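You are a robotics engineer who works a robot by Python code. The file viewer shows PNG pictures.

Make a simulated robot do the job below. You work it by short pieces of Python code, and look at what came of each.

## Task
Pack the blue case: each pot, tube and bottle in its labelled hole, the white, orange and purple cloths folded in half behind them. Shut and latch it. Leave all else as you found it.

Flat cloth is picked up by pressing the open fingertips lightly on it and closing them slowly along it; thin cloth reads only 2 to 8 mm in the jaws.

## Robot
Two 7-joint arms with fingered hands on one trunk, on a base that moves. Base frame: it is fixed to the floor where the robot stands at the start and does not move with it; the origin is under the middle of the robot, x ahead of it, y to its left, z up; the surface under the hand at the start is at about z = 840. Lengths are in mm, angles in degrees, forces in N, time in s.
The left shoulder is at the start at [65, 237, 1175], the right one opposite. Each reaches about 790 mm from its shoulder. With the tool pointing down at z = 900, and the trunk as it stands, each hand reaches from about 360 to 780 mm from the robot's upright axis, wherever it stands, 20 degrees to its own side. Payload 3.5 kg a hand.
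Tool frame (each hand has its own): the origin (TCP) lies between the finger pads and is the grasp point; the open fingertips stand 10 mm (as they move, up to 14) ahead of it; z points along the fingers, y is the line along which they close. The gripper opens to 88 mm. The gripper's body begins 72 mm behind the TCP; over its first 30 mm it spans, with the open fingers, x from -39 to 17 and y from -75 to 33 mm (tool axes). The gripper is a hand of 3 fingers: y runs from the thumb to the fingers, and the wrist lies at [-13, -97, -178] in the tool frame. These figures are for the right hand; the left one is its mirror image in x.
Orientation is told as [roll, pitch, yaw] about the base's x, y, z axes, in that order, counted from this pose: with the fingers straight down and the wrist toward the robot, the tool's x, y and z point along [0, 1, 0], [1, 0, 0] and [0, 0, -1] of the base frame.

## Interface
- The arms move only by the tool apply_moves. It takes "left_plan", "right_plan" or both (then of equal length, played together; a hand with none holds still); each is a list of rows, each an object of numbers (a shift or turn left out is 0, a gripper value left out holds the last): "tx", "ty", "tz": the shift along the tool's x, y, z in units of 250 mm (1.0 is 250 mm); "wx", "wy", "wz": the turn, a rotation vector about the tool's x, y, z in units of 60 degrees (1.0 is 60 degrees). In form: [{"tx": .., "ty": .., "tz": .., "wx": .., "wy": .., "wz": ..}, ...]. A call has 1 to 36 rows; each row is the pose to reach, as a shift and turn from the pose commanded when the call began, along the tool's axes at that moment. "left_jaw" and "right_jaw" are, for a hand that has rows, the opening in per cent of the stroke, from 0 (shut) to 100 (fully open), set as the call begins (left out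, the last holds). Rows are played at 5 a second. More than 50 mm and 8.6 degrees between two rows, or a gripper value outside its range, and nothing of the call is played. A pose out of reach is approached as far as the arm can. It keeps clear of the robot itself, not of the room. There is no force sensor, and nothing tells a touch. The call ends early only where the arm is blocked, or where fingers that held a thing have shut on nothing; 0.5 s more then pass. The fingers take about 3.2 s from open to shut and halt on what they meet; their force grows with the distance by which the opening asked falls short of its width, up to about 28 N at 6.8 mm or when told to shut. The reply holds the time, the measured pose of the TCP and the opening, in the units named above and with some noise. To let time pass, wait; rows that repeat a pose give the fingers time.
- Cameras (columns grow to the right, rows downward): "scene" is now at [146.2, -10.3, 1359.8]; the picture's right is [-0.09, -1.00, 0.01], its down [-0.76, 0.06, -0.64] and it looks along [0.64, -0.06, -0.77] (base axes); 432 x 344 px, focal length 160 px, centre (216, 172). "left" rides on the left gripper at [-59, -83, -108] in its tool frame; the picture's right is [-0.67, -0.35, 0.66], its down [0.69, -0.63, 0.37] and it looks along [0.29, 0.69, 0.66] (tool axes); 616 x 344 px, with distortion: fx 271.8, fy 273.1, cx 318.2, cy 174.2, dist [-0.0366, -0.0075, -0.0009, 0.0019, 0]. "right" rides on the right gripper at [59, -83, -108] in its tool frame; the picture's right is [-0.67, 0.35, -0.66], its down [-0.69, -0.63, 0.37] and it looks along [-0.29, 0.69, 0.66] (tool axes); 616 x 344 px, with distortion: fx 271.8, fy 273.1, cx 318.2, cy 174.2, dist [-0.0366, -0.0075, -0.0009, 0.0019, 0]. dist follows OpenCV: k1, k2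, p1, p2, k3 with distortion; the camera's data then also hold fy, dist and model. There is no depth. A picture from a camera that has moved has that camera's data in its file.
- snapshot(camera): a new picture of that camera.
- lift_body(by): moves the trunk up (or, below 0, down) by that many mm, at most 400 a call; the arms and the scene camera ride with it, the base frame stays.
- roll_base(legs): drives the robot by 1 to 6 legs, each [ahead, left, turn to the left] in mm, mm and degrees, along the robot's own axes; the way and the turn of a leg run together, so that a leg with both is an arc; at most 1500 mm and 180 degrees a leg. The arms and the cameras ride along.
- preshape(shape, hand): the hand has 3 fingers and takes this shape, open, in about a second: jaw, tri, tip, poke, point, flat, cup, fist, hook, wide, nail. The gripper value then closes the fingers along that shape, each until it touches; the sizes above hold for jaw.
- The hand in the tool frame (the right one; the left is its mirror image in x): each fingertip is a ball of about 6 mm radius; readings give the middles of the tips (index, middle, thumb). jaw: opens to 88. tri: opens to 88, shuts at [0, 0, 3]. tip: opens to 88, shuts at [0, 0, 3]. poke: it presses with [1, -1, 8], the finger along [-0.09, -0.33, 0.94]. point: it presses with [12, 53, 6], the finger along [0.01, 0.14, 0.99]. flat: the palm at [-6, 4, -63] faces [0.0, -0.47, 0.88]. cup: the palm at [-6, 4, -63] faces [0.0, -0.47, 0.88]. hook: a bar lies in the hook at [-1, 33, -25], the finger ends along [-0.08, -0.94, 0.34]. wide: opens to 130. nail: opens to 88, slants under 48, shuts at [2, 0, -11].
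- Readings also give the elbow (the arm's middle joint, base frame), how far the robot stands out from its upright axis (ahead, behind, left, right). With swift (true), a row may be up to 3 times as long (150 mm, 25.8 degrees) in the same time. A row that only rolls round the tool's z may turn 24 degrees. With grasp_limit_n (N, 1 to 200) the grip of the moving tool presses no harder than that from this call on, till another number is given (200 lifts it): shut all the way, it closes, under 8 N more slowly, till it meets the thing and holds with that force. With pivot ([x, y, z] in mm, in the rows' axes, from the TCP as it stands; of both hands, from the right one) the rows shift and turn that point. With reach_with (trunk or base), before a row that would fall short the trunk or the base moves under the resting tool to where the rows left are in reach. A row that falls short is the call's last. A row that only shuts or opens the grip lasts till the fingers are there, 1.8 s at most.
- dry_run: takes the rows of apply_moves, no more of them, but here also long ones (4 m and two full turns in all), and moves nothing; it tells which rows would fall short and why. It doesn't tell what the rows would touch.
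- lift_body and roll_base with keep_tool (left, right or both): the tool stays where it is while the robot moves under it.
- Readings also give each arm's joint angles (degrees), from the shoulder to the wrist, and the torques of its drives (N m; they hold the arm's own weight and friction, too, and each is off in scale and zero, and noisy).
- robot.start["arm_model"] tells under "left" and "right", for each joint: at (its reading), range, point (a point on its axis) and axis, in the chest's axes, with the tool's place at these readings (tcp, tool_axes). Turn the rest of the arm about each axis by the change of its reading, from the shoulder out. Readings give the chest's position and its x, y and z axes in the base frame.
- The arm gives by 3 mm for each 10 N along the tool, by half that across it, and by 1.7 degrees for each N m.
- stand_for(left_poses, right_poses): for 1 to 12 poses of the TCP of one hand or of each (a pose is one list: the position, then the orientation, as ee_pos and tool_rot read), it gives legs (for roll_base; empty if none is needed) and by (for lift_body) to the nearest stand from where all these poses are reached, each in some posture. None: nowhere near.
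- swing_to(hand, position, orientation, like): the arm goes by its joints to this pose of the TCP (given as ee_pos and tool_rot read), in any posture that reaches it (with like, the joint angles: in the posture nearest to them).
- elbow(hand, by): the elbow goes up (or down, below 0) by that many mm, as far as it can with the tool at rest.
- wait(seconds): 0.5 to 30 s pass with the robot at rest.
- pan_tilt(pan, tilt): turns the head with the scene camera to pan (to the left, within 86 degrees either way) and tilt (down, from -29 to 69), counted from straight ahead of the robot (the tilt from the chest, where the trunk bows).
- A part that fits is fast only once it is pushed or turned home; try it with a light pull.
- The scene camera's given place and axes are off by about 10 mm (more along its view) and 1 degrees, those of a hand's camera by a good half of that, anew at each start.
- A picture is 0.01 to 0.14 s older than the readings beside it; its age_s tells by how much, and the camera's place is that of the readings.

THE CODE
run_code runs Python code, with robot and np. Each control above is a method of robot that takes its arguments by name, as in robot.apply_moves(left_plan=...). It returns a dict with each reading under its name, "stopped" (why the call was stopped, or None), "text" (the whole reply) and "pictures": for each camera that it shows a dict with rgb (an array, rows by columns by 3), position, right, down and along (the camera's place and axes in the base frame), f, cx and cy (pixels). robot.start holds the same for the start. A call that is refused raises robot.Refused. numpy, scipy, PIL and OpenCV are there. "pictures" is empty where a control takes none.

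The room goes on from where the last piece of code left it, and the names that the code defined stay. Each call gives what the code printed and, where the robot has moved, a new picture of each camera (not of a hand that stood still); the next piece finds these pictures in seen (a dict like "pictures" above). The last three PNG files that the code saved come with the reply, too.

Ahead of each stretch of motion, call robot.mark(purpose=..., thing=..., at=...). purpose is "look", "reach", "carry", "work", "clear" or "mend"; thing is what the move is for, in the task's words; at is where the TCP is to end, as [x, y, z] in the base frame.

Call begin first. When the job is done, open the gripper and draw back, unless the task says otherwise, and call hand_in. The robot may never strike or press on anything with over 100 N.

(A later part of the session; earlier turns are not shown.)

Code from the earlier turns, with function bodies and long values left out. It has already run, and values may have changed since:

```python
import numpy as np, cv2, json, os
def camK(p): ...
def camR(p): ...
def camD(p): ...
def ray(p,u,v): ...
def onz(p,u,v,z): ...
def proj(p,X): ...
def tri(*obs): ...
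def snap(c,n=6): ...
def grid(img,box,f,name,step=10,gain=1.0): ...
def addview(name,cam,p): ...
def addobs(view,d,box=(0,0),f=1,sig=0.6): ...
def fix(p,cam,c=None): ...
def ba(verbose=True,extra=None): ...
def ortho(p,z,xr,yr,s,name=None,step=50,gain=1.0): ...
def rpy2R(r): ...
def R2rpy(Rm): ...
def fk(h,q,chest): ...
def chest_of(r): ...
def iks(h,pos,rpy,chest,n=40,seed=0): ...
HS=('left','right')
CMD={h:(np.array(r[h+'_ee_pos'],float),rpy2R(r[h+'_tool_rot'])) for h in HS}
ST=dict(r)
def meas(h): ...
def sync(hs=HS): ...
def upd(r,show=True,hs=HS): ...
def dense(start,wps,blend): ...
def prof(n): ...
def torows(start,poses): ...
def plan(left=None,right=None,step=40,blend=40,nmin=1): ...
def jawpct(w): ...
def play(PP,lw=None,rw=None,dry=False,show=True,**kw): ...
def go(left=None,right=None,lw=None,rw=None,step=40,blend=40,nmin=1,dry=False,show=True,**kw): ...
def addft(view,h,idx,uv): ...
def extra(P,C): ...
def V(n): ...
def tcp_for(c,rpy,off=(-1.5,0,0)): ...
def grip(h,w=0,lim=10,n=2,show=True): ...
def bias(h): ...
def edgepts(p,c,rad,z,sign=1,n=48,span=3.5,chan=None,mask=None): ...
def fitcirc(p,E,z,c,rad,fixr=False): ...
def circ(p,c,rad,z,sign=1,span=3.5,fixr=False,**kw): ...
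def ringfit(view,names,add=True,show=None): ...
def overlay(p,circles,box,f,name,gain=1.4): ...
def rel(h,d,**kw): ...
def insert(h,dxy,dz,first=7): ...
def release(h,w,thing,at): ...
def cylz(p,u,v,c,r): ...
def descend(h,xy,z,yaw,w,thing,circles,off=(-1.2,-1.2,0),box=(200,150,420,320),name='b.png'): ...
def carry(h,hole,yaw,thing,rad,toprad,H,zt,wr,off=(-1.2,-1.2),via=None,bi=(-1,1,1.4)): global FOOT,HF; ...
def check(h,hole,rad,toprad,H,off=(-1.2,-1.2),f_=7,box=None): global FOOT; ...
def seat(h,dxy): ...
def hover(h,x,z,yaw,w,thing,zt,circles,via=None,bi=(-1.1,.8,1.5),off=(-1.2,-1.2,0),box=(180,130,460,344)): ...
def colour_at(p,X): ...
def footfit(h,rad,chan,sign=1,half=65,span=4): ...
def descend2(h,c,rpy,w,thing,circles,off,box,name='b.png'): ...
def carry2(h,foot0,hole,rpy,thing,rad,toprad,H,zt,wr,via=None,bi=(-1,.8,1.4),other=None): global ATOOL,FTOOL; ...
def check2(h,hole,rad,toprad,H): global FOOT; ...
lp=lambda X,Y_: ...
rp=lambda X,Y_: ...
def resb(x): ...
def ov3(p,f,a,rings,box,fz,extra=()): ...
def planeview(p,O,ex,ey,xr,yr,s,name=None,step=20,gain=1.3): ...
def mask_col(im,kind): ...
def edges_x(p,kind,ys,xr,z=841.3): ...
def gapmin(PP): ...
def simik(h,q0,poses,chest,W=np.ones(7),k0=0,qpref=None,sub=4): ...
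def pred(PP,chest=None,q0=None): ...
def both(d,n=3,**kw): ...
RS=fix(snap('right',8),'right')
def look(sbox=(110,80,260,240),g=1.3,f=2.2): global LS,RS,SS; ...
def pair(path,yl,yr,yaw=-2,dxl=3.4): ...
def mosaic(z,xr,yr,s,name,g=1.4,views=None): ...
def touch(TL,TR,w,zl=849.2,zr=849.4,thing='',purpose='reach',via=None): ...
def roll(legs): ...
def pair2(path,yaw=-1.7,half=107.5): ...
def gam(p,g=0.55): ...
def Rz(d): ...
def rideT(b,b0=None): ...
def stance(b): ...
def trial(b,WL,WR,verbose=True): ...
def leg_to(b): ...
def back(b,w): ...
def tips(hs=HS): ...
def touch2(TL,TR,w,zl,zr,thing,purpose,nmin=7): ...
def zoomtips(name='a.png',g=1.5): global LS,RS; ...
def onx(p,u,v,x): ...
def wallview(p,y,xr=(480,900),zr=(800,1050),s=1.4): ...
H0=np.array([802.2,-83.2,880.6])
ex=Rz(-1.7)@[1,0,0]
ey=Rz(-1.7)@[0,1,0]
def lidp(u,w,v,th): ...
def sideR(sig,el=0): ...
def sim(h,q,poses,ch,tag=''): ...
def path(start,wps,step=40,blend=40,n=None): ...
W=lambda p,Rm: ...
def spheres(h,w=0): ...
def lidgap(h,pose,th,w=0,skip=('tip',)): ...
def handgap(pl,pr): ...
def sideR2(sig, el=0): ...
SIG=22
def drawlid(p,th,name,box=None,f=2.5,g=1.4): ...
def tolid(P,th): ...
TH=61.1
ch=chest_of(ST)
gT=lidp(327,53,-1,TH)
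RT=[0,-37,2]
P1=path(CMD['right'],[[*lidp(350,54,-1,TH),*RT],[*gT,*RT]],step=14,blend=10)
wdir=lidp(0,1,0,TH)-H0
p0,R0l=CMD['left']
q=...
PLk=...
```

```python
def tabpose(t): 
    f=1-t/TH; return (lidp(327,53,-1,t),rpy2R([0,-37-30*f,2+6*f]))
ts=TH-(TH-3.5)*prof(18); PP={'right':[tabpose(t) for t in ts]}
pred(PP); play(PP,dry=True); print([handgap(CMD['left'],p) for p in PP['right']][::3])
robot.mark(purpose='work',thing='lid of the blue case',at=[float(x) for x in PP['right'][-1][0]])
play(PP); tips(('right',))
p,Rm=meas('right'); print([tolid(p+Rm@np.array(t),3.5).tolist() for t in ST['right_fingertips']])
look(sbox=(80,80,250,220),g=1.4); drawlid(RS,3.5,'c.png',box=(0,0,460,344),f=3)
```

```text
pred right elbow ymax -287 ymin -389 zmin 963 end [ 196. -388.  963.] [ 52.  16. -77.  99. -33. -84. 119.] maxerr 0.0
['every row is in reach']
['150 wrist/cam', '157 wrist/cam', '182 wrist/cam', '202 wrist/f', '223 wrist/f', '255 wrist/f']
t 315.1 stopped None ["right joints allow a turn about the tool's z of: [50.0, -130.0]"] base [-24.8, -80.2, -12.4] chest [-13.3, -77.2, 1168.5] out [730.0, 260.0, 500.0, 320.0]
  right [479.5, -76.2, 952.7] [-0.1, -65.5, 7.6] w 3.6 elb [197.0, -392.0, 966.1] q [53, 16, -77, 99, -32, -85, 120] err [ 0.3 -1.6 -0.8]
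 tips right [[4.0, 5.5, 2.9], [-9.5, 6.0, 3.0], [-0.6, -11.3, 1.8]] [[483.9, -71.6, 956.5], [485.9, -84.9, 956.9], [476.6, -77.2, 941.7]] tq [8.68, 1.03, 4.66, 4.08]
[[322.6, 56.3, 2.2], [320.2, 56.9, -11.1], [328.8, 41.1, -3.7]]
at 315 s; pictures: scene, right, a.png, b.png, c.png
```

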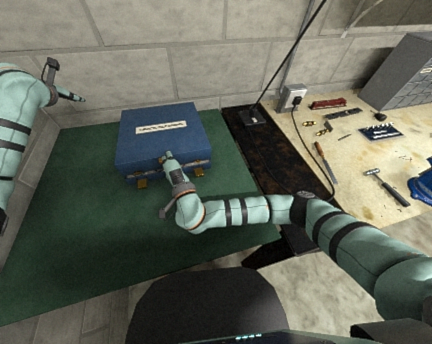

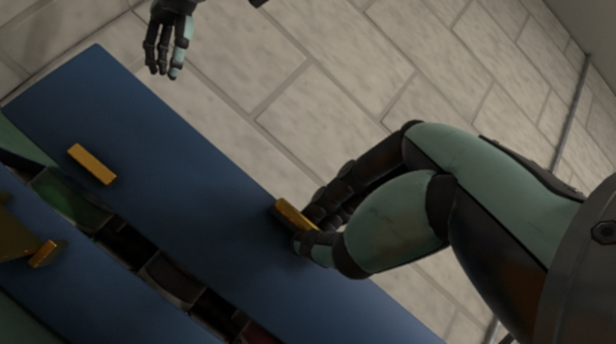

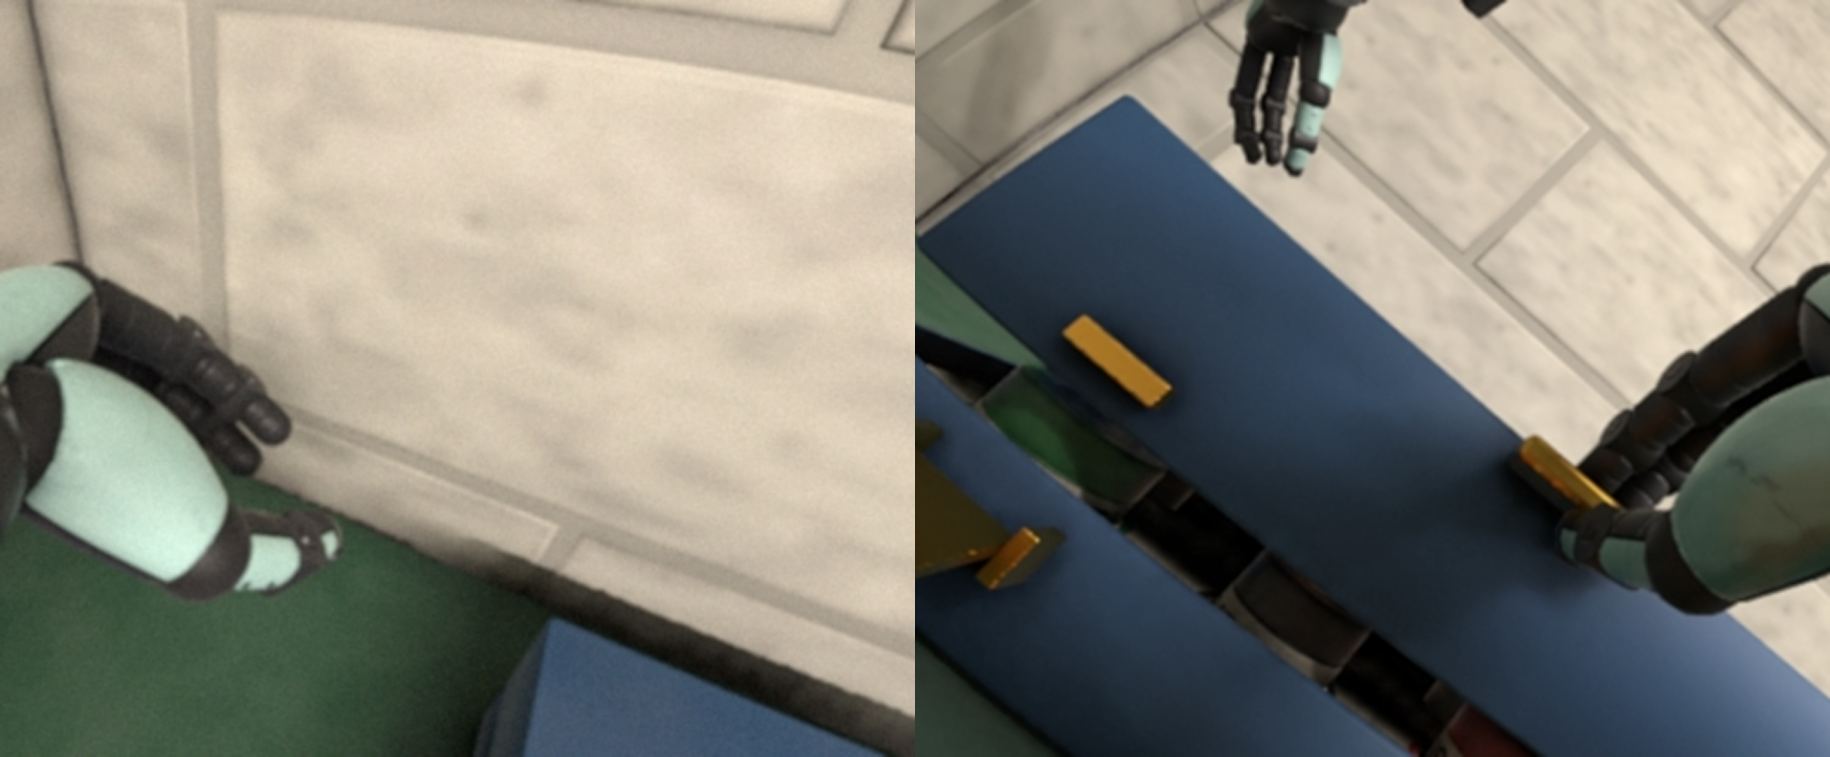

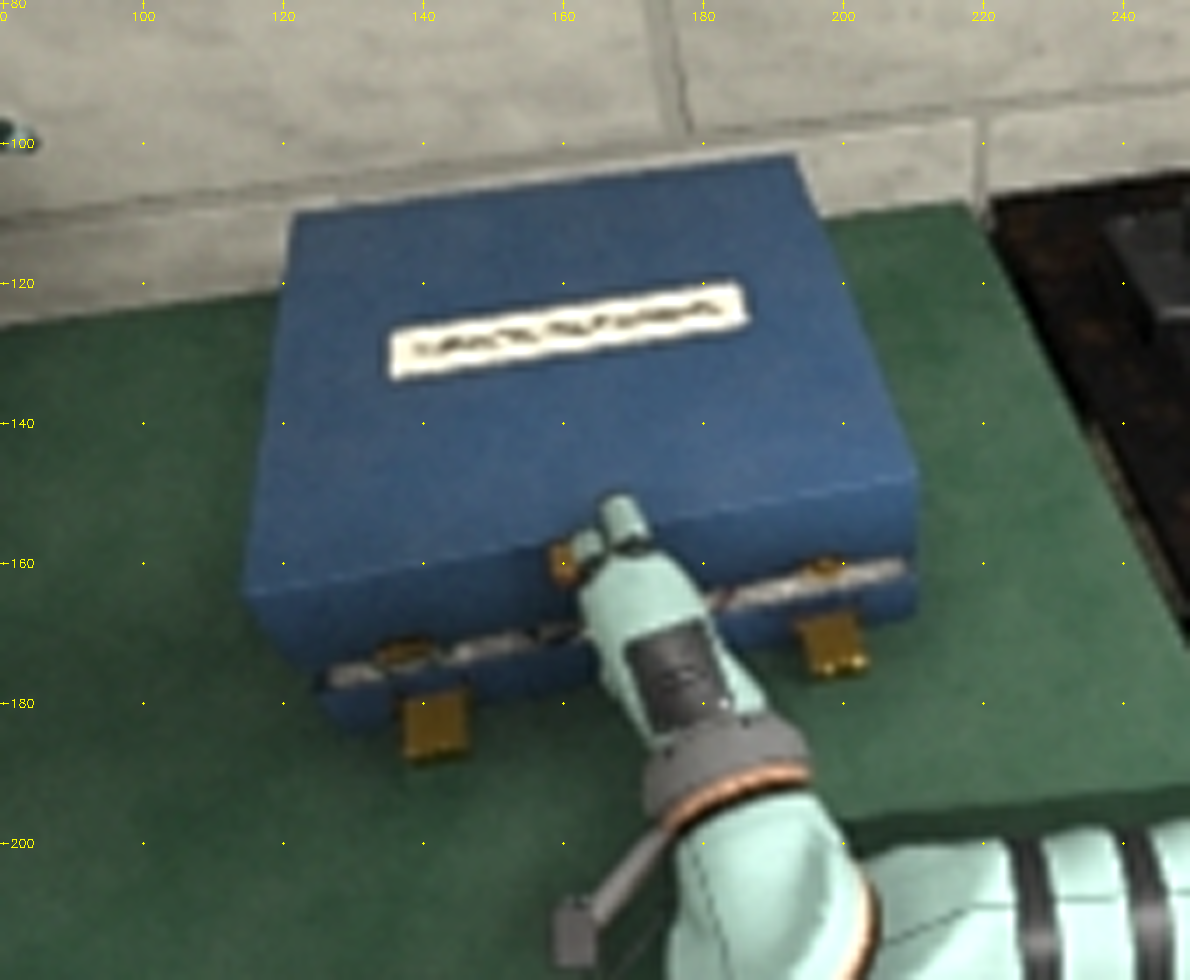

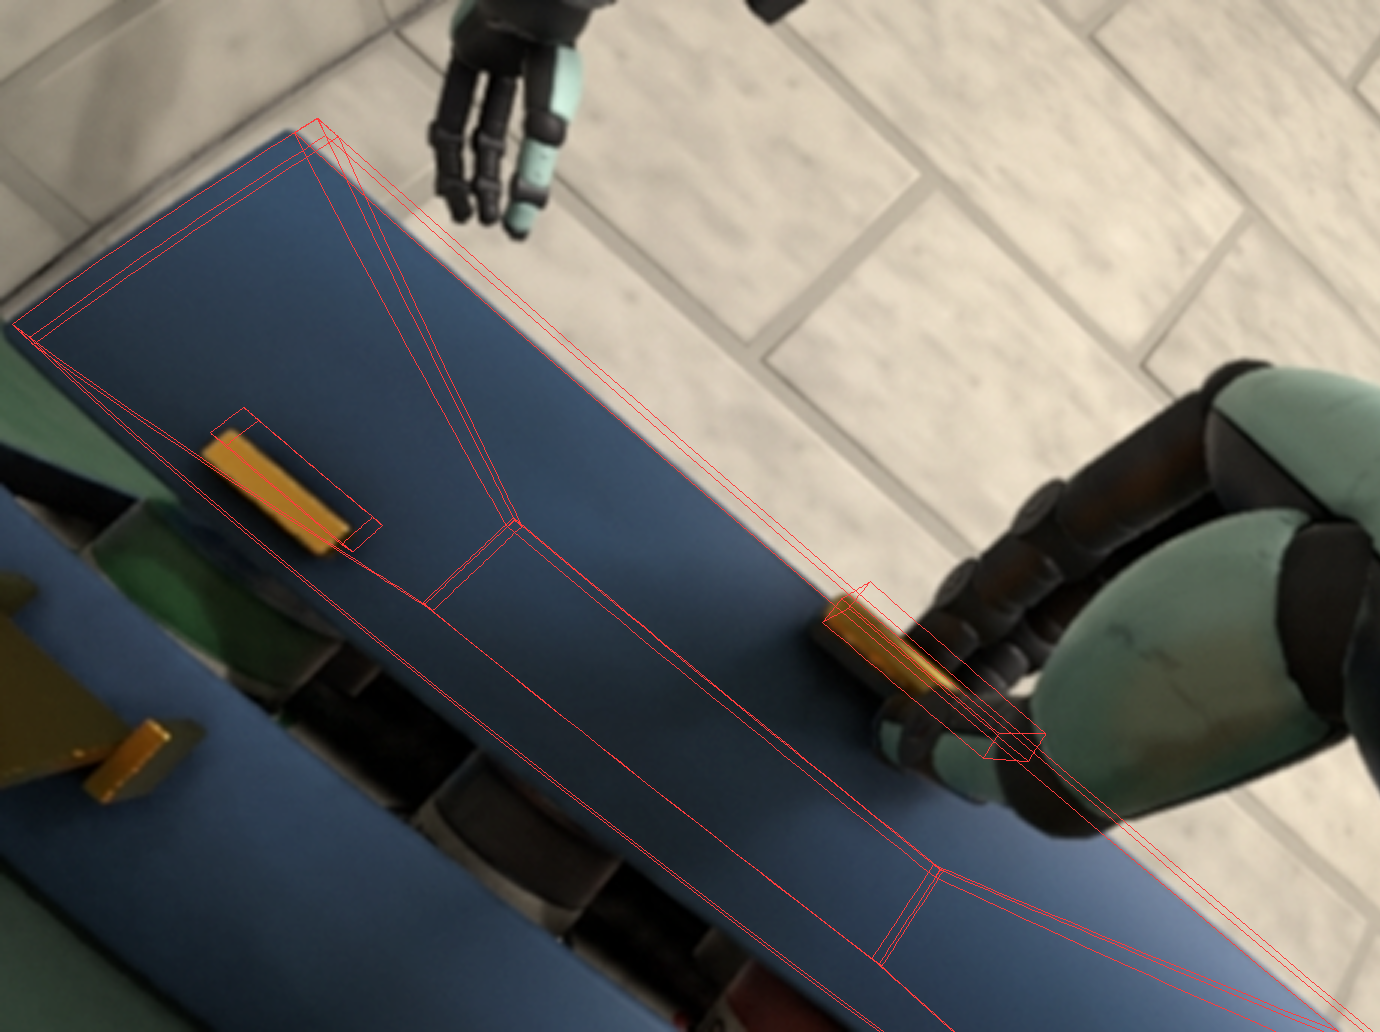

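```python
ch=chest_of(ST); ST_=[668,-62]
PLt=path(CMD['left'],[[690,20,1015,-10,-10,-5],[*ST_,985,0,-4,-14],[*ST_,962,0,-4,-14]],step=38,blend=30)
n=len(PLt); PR=[tabpose(t) for t in (3.0,2.2,1.4,0.7,0.3,0.1)]; PR+= [PR[-1]]*(n-len(PR))
PP={'left':PLt,'right':PR}; pred(PP); print([handgap(a,b_) for a,b_ in zip(PLt,PR)]); print([lidgap('left',p,0,10,()) for p in PLt]); play(PP,dry=True)
```

```text
pred left elbow ymax 278 ymin 182 zmin 1045 end [ 372.  182. 1066.] [ 66.  34. -37.  75.  61. -88.  64.] maxerr 0.0
 pred right elbow ymax -386 ymin -389 zmin 959 end [ 193. -386.  959.] [ 51.  16. -80.  96. -37. -85. 125.] maxerr 0.0
['265 wrist/f', '262 wrist/f', '257 wrist/f', '252 wrist/f', '243 cam/f', '229 cam/f', '214 cam/f', '199 cam/f', '186 cam/f', '171 cam/f', '151 cam/f', '134 cam/f', '120 cam/f', '113 cam/f']
['120tip', '110tip', '99tip', '90tip', '82tip', '76tip', '73tip', '70tip', '67tip', '63tip', '53tip', '41tip', '25tip', '13tip']
['every row is in reach']
at 315 s; pictures: scene
```

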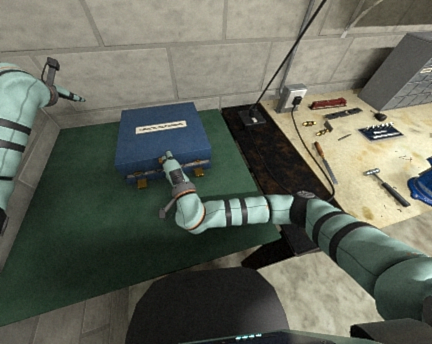

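```python
robot.mark(purpose='work',thing='lid of the blue case',at=[float(x) for x in PR[-1][0]])
play(PP,lw=0,grasp_limit_n=12); tips()
look(sbox=(80,80,250,220),g=1.4)
R2=fix(snap('right',8),'right'); grid(gam(R2,.55)['rgb'],(0,80,260,344),5,'c.png',20,1.15)
```

```text
t 318.2 stopped None ["left joints allow a turn about the tool's z of: [70.0, -80.0]", "right joints allow a turn about the tool's z of: [50.0, -130.0]"] base [-24.8, -80.2, -12.4] chest [-14.0, -78.5, 1168.6] out [710.0, 260.0, 410.0, 320.0]
  left [667.7, -63.3, 961.6] [0.0, -3.7, -14.1] w 0.0 elb [369.0, 177.0, 1068.0] q [66, 34, -36, 75, 61, -88, 63] err [-0.3 -1.3 -0.4]
  right [475.2, -76.3, 935.7] [0.3, -67.2, 7.6] w 3.6 elb [191.0, -390.0, 959.0] q [52, 16, -79, 96, -37, -85, 124] err [-0.2 -1.8  1.5]
 tips left [[-6.0, 1.1, 3.0], [9.6, 0.9, 3.0], [1.3, -7.0, 2.0]] [[667.5, -69.4, 958.7], [671.1, -54.3, 958.7], [661.4, -60.4, 959.2]] tq [14.84, 5.01, 6.17, 2.76]
 tips right [[5.2, 7.6, 4.4], [-9.3, 7.3, 4.0], [-1.8, -9.6, 1.6]] [[481.4, -70.2, 941.0], [482.9, -84.6, 940.9], [473.2, -78.4, 926.2]] tq [6.15, 0.74, 2.56, 3.6]
at 318 s; pictures: scene, right, left, a.png, b.png, c.png
```

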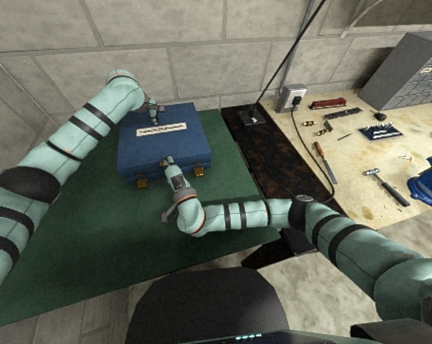

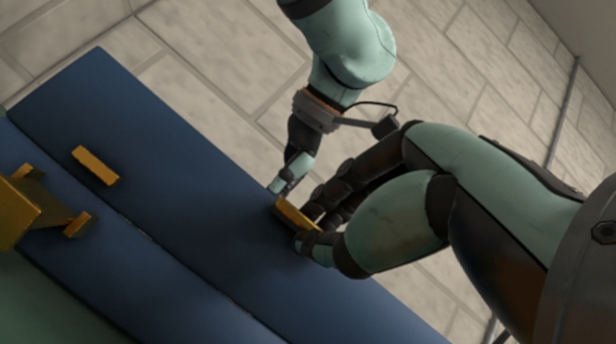

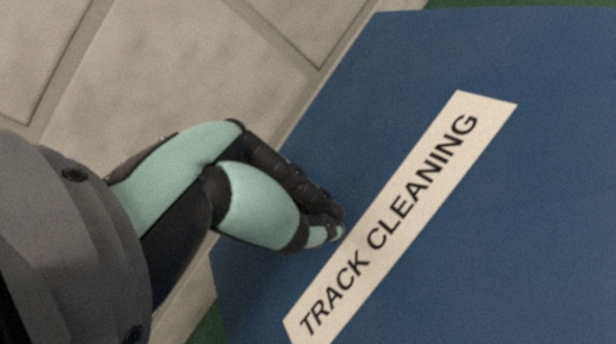

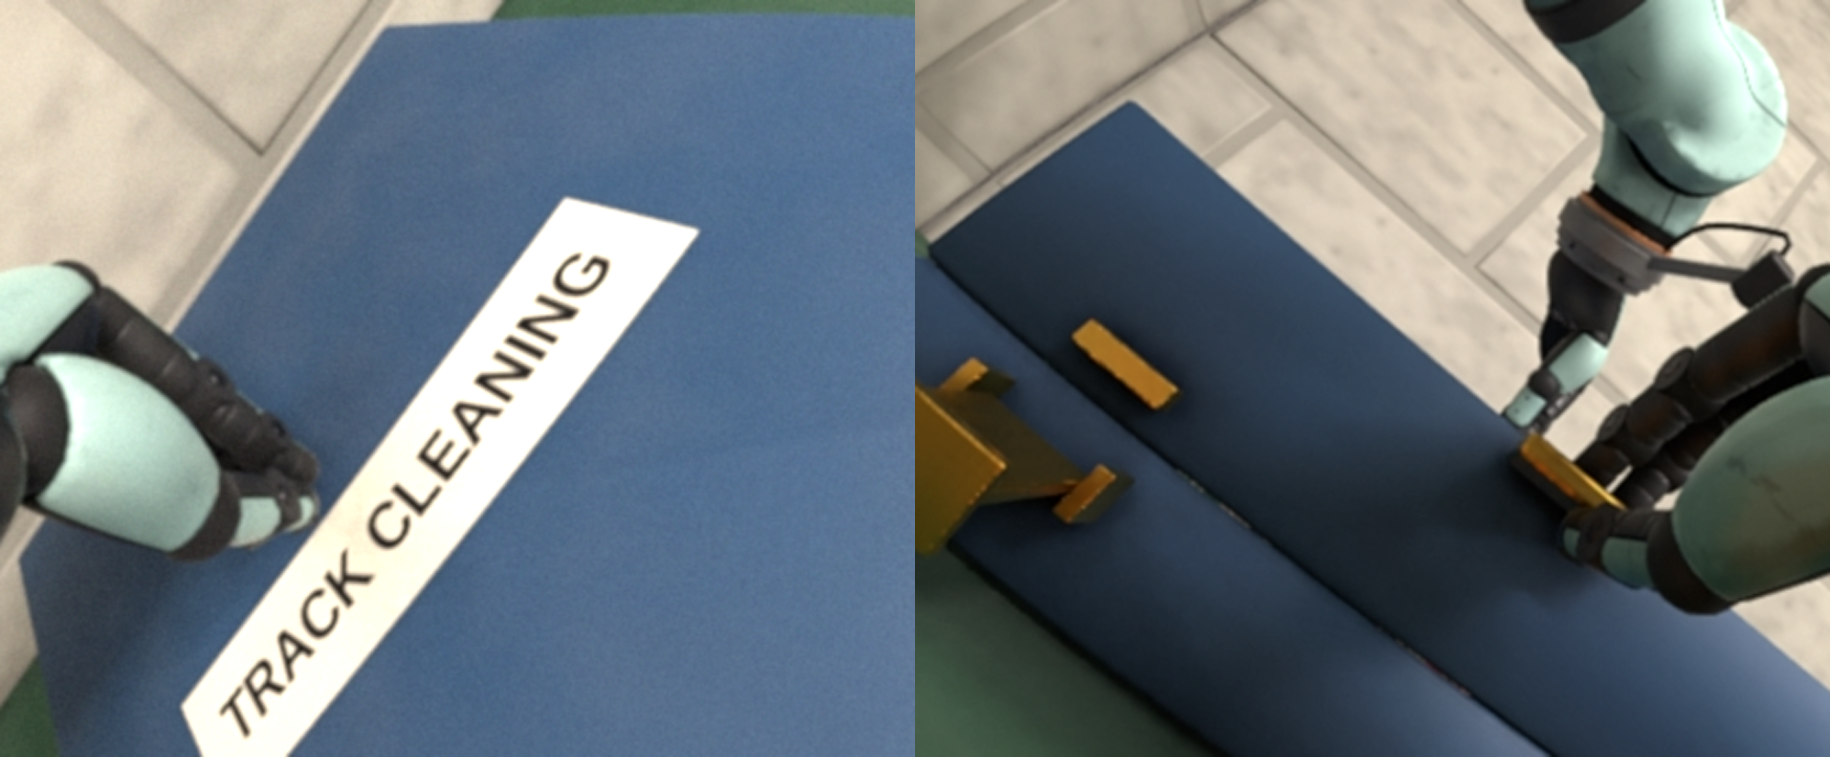

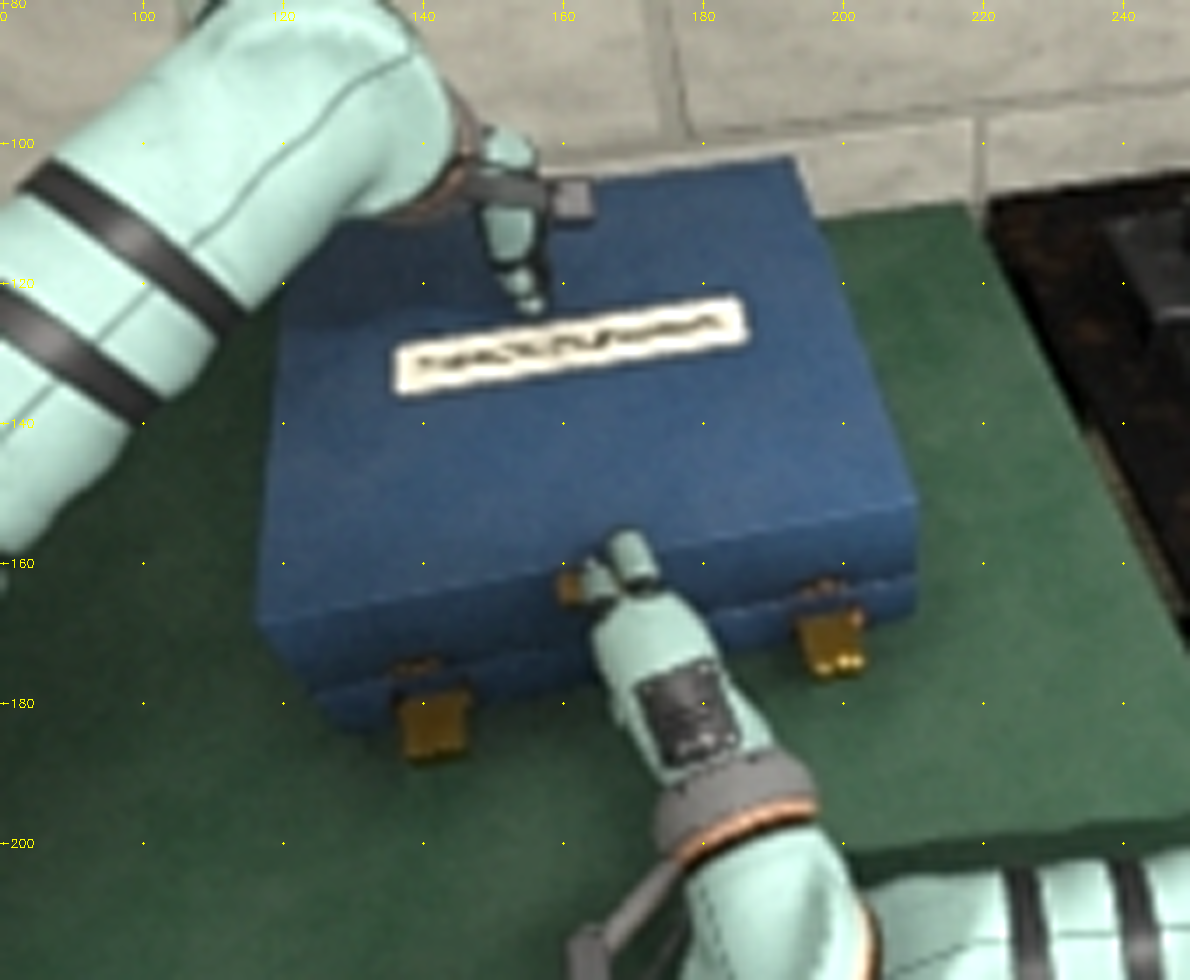

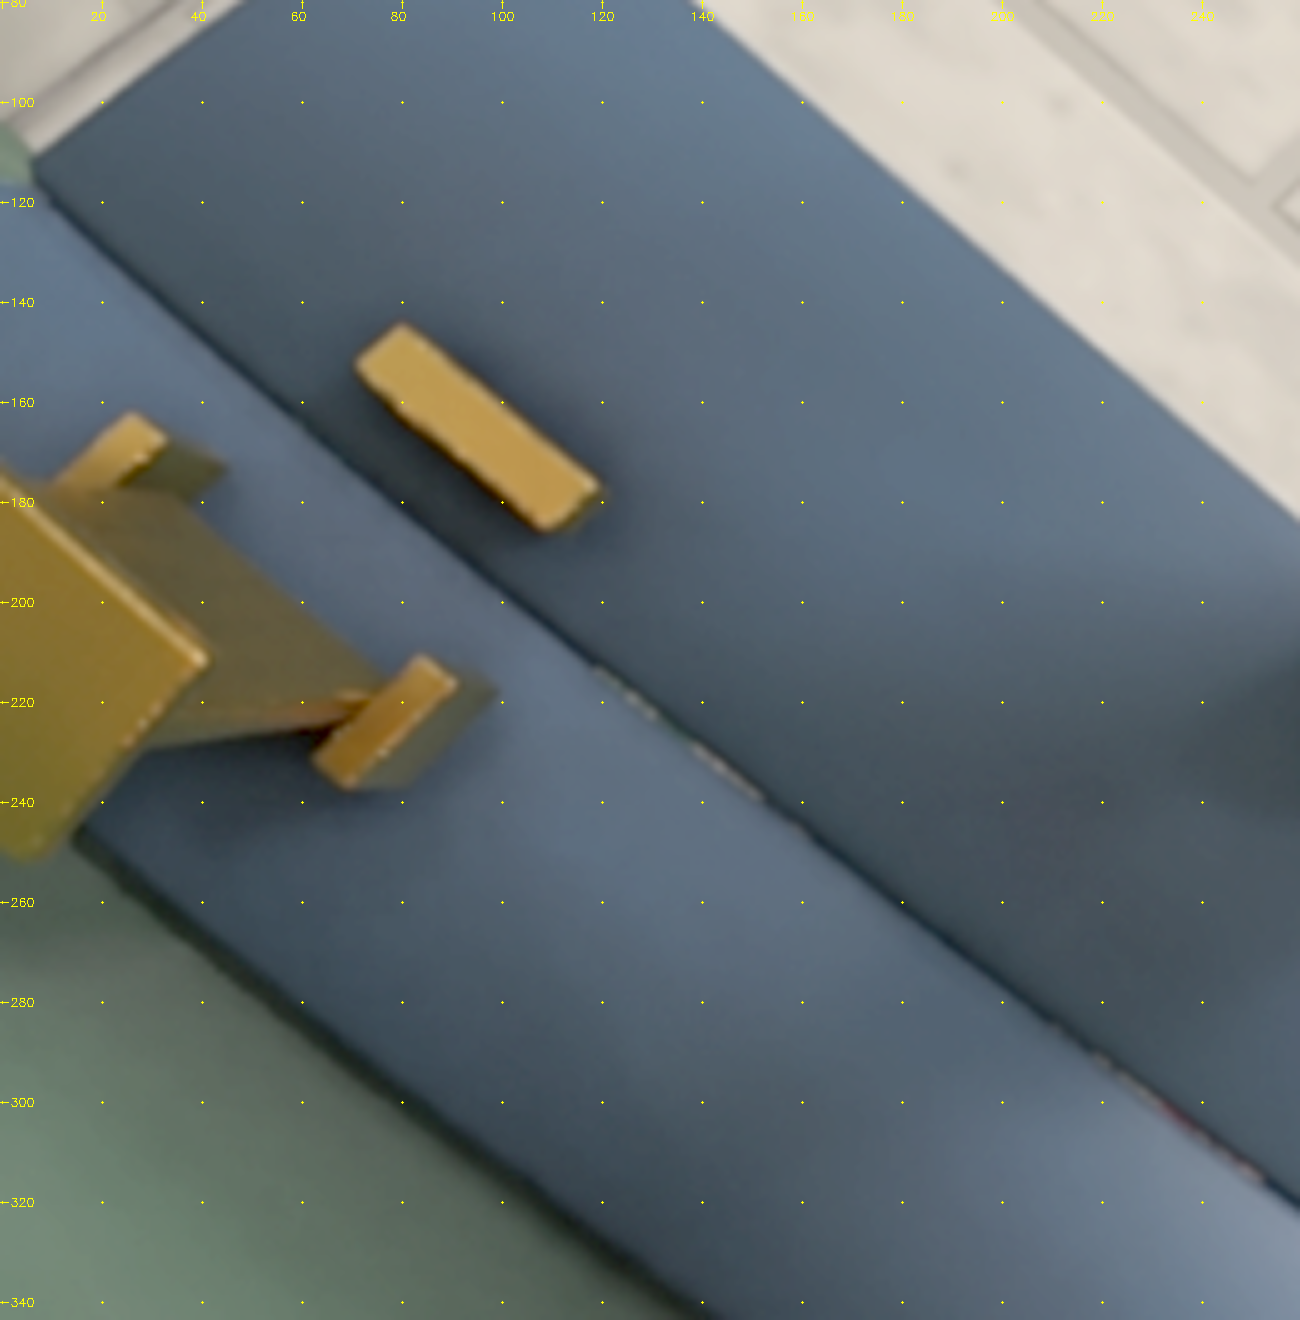

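```python
def onplane(p,u,v_,n,c):
    d=ray(p,u,v_); d=d[1] if isinstance(d,tuple) else d; o=np.array(p['position']); s=(c-(o-H0)@n)/(d@n); P=o+s*d; q=P-H0; return np.round([q@ex,q@ey,P[2]],1)
print('on the front wall a=-313')
for n,uv in dict(lugRtop=(99,218),lugRbot=(80,237),lugLtop=(45,173),seam=(140,229),seam2=(20,128),foot=(100,313),catchbaseR=(122,178)).items(): print(n,onplane(R2,*uv,ex,-313))
for a in (-319,-321,-323):
    print(a,{n:onplane(R2,*uv,ex,a).tolist() for n,uv in dict(lugR_tl=(84,210.5),lugR_tr=(91,216),lugR_br=(69.5,237),lugL_tr=(33,167),lugL_tl=(26,162),cTL=(80,144),cTR=(119.5,177),cBR=(109,186)).items()})
for vv in (83,85,87):
    print(vv,{n:onplane(R2,*uv,ey,vv).tolist() for n,uv in dict(lipTop=(41,211),lipBot=(7,251),plateTopOut=(32,224),plateBotOut=(28,229.5),plateTopIn=(68,219),plateBotIn=(66,224.5)).items()})
S2=fix(snap('scene',12),'scene'); grid(S2['rgb'],(125,155,215,195),16,'a.png',5,1.6)
```

```text
on the front wall a=-313
lugRtop [-313.    82.1  874.6]
lugRbot [-313.    81.9  863.3]
lugLtop [-313.   114.9  874.7]
seam [-313.    64.6  882. ]
seam2 [-313.   139.5  882.2]
foot [-313.    51.5  843.8]
catchbaseR [-313.    88.6  895. ]
-319 {'lugR_tl': [-319.0, 87.4, 874.1], 'lugR_tr': [-319.0, 83.4, 874.2], 'lugR_br': [-319.0, 83.3, 862.1], 'lugL_tr': [-319.0, 117.5, 874.3], 'lugL_tl': [-319.0, 121.3, 874.0], 'cTL': [-319.0, 111.6, 894.9], 'cTR': [-319.0, 87.6, 894.9], 'cBR': [-319.0, 87.8, 888.9]}
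-321 {'lugR_tl': [-321.0, 86.7, 874.5], 'lugR_tr': [-321.0, 82.7, 874.6], 'lugR_br': [-321.0, 82.6, 862.7], 'lugL_tr': [-321.0, 116.3, 874.7], 'lugL_tl': [-321.0, 120.1, 874.3], 'cTL': [-321.0, 110.6, 895.0], 'cTR': [-321.0, 86.9, 895.0], 'cBR': [-321.0, 87.1, 889.0]}
-323 {'lugR_tl': [-323.0, 86.0, 874.9], 'lugR_tr': [-323.0, 82.1, 874.9], 'lugR_br': [-323.0, 82.0, 863.2], 'lugL_tr': [-323.0, 115.2, 875.1], 'lugL_tl': [-323.0, 119.0, 874.7], 'cTL': [-323.0, 109.5, 895.1], 'cTR': [-323.0, 86.2, 895.1], 'cBR': [-323.0, 86.4, 889.2]}
83 {'lipTop': [-358.2, 83.0, 873.0], 'lipBot': [-354.3, 83.0, 856.1], 'plateTopOut': [-355.7, 83.0, 867.6], 'plateBotOut': [-354.7, 83.0, 865.3], 'plateTopIn': [-336.6, 83.0, 871.3], 'plateBotIn': [-333.8, 83.0, 868.7]}
85 {'lipTop': [-353.7, 85.0, 871.8], 'lipBot': [-349.6, 85.0, 854.3], 'plateTopOut': [-351.0, 85.0, 866.2], 'plateBotOut': [-350.0, 85.0, 863.8], 'plateTopIn': [-331.2, 85.0, 870.1], 'plateBotIn': [-328.3, 85.0, 867.4]}
87 {'lipTop': [-349.1, 87.0, 870.6], 'lipBot': [-344.9, 87.0, 852.4], 'plateTopOut': [-346.4, 87.0, 864.8], 'plateBotOut': [-345.4, 87.0, 862.3], 'plateTopIn': [-325.8, 87.0, 868.9], 'plateBotIn': [-322.7, 87.0, 866.0]}
at 318 s; pictures: a.png
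```

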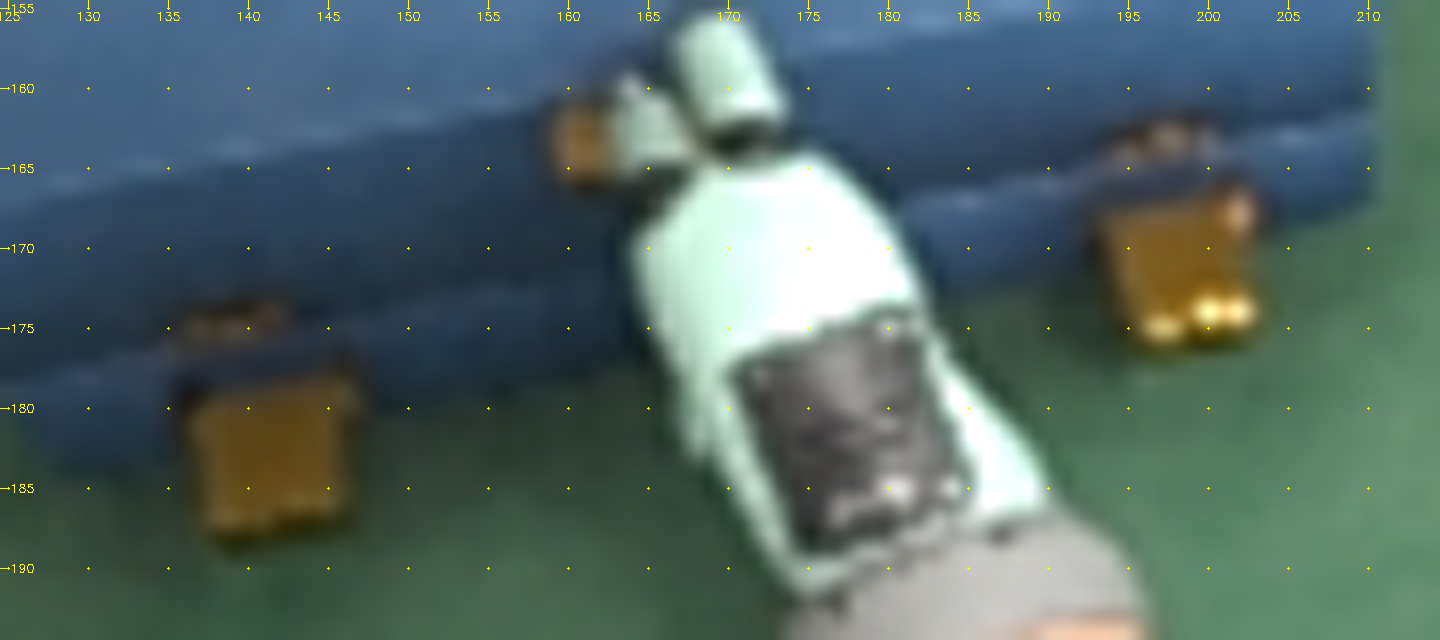

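```python
TIP=np.array([12,53,6.])
def cpt(a,v,z): p=H0+a*ex+v*ey; return np.array([p[0],p[1],z])
def tippose(a,v,z,pit,yaw):
    Rm=rpy2R([0,pit,yaw]); return (cpt(a,v,z)-Rm@TIP,Rm)
ch=chest_of(ST); p0,R0r=CMD['right']
for yw in (-2,8,15):
    Pa=path(CMD['right'],[W(p0-38*R0r[:,2],R0r),W(*tippose(-385,-102,885,-30,yw))],step=35,blend=25)
    q=sim('right',ST['right_joint angles'],Pa,ch,'yaw %d pre'%yw)
    Pb=path(Pa[-1],[W(*tippose(-352,-102,848,-27,yw))]); q=sim('right',q,Pb,ch,'    at R'); print('    wrist',(Pb[-1][0]+Pb[-1][1]@[-13,-97,-178]).round())
    Pc=path(Pb[-1],[W(*tippose(-352,-102,870,-32,yw)),W(*tippose(-335,-102,896,-45,yw))]); q=sim('right',q,Pc,ch,'    up R'); print('    wrist',(Pc[-1][0]+Pc[-1][1]@[-13,-97,-178]).round())
    Pd=path(Pc[-1],[W(*tippose(-385,0,885,-30,yw+5)),W(*tippose(-352,100,848,-27,yw+8))]); q=sim('right',q,Pd,ch,'    at L')
    Pe=path(Pd[-1],[W(*tippose(-352,100,870,-32,yw+8)),W(*tippose(-335,100,896,-45,yw+8))]); q=sim('right',q,Pe,ch,'    up L'); print('   ',handgap((CMD['left'][0]-[0,0,15],CMD['left'][1]),Pe[-1]))
    play({'right':[Pa[2],Pa[-1],Pb[-1],Pc[-1],Pd[-1],Pe[-1]]},dry=True)
```

```text
yaw -2 pre right n 9 elb y -457..-391 zmin 923 err 0.0 end [96, -457, 923] q [32, 29, -67, 127, 1, -100, 102] mar 17(j4)
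    at R right n 2 elb y -456..-455 zmin 927 err 0.0 end [114, -455, 931] q [36, 29, -67, 117, 3, -93, 103] mar 22(j4)
    wrist [ 229. -192.  944.]
    up R right n 4 elb y -458..-456 zmin 931 err 0.0 end [119, -458, 935] q [37, 29, -72, 114, -19, -89, 112] mar 25(j4)
    wrist [ 227. -192.  920.]
    at L right n 8 elb y -450..-295 zmin 908 err 0.0 end [158, -295, 923] q [43, -2, -73, 91, 0, -93, 101] mar 20(j2)
    up L right n 4 elb y -302..-297 zmin 923 err 0.0 end [171, -302, 931] q [46, -1, -78, 88, -18, -90, 112] mar 21(j2)
    185 flange/f
['every row is in reach']
yaw 8 pre right n 9 elb y -505..-391 zmin 949 err 0.0 end [118, -505, 970] q [40, 40, -73, 129, 3, -88, 104] mar 14(j4)
    at R right n 2 elb y -502..-498 zmin 973 err 0.0 end [135, -498, 975] q [44, 38, -74, 119, 4, -80, 104] mar 19(j4)
    wrist [ 236. -230.  944.]
    up R right n 4 elb y -499..-496 zmin 968 err 0.0 end [127, -496, 968] q [42, 38, -76, 116, -21, -76, 113] mar 23(j4)
    wrist [ 234. -233.  920.]
    at L right n 8 elb y -490..-337 zmin 936 err 0.0 end [186, -337, 944] q [49, 6, -77, 96, 5, -83, 98] mar 24(j4)
    up L right n 4 elb y -343..-339 zmin 943 err 0.0 end [189, -342, 947] q [50, 7, -81, 94, -17, -78, 110] mar 29(j2)
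    180 flange/f
['every row is in reach']
yaw 15 pre right n 9 elb y -531..-391 zmin 952 err 0.0 end [132, -531, 1009] q [47, 47, -79, 130, 2, -77, 105] mar 14(j4)
    at R right n 2 elb y -525..-519 zmin 1009 err 0.0 end [149, -519, 1010] q [50, 44, -80, 119, 3, -70, 104] mar 19(j4)
    wrist [ 244. -255.  944.]
    up R right n 4 elb y -521..-517 zmin 991 err 0.0 end [131, -517, 991] q [45, 43, -78, 116, -24, -65, 115] mar 23(j4)
    wrist [ 243. -260.  920.]
    at L right n 8 elb y -511..-362 zmin 965 err 0.0 end [207, -362, 967] q [55, 11, -80, 98, 7, -75, 97] mar 23(j4)
    up L right n 4 elb y -367..-365 zmin 961 err 0.0 end [200, -367, 961] q [53, 12, -82, 96, -18, -69, 109] mar 34(j2)
    176 cam/knuckle
['every row is in reach']
at 318 s; pictures: scene
```

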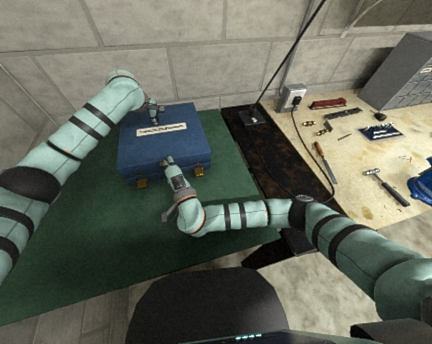

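```python
robot.mark(purpose='clear',thing='tab on the lid of the blue case',at=[440.,-80.,950.])
pl,Rl=CMD['left']
play({'left':[(pl-[0,0,d],Rl) for d in (6,10,13,15,16)],'right':[CMD['right']]*5},rw=20); tips()
Pa=path(CMD['right'],[W(p0-38*R0r[:,2],R0r),W(*tippose(-392,100,885,-30,17))],step=35,blend=25)
pred({'right':Pa}); print([lidgap('right',p,0,20,()) for p in Pa])
robot.mark(purpose='reach',thing='left latch of the blue case',at=[float(x) for x in Pa[-1][0]])
play({'right':Pa})
r=robot.preshape(shape='point',hand='right'); upd(r); tips()
look(sbox=(80,80,250,240),g=1.4)
```

```text
t 320.4 stopped None ["left joints allow a turn about the tool's z of: [70.0, -80.0]", "right joints allow a turn about the tool's z of: [50.0, -130.0]"] base [-24.8, -80.2, -12.4] chest [-15.8, -79.7, 1168.6] out [710.0, 260.0, 410.0, 320.0]
  left [667.4, -63.8, 946.9] [-0.1, -3.8, -14.1] w 0.0 elb [367.0, 177.0, 1061.0] q [64, 34, -37, 74, 59, -85, 62] err [-0.6 -1.8  0.9]
  right [474.5, -75.3, 934.1] [0.2, -66.8, 7.8] w 20.6 elb [191.0, -388.0, 959.0] q [52, 16, -79, 96, -37, -84, 124] err [-0.9 -0.8 -0.1]
 tips left [[-7.6, -1.0, 2.4], [10.0, 0.4, 2.0], [1.2, -0.2, -0.2]] [[664.7, -71.0, 944.5], [670.4, -54.2, 944.9], [667.5, -62.6, 947.1]] tq [12.72, 4.74, 4.78, 1.87]
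 tips right [[4.6, 16.2, 3.4], [-9.0, 16.2, 3.5], [-2.2, -17.8, 2.4]] [[483.3, -69.4, 947.7], [485.3, -82.9, 947.6], [470.0, -78.1, 916.8]] tq [9.87, -0.5, 4.56, 3.7]
 pred right elbow ymax -342 ymin -397 zmin 929 end [ 166. -342.  929.] [ 45.   7. -76. 107.   3. -91.  96.] maxerr 0.0
['7tip', '22tip', '26tip', '36tip', '50tip', '63f', '79f', '87f', '91f']
t 322.7 stopped None ["right joints allow a turn about the tool's z of: [30.0, -110.0]"] base [-24.8, -80.3, -12.4] chest [-16.3, -79.7, 1168.5] out [710.0, 260.0, 410.0, 300.0]
  right [369.0, 1.1, 863.7] [0.0, -30.2, 17.0] w 20.4 elb [170.0, -344.0, 932.0] q [46, 7, -77, 107, 4, -91, 98] err [-1.1 -1.5  0. ]
t 324.3 stopped None [] base [-24.8, -80.2, -12.4] chest [-16.2, -79.7, 1168.5] out [710.0, 260.0, 410.0, 300.0]
  left [667.1, -64.2, 947.6] [0.0, -3.8, -14.1] w 0.0 elb [367.0, 177.0, 1061.0] q [65, 33, -37, 74, 59, -86, 62] err [-0.9 -2.2  1.6]
  right [369.2, 0.9, 863.9] [0.0, -30.2, 17.0] w 0.0 elb [170.0, -345.0, 932.0] q [46, 7, -77, 107, 4, -91, 98] err [-0.9 -1.7  0.2]
 tips left [[-7.9, 0.3, 3.0], [10.1, -0.1, 3.5], [2.4, -2.2, -0.8]] [[665.7, -72.0, 944.6], [669.7, -54.4, 944.1], [665.5, -61.3, 948.3]] tq [12.8, 4.73, 4.51, 1.47]
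 tips right [[11.7, 56.2, -1.8], [-8.5, -6.3, -44.0], [14.4, 29.4, -23.5]] [[411.4, 26.0, 893.7], [345.3, -15.3, 898.8], [378.0, 18.6, 899.0]] tq [8.11, -2.99, 3.86, 3.8]
at 324 s; pictures: scene, right, left, a.png, b.png
```

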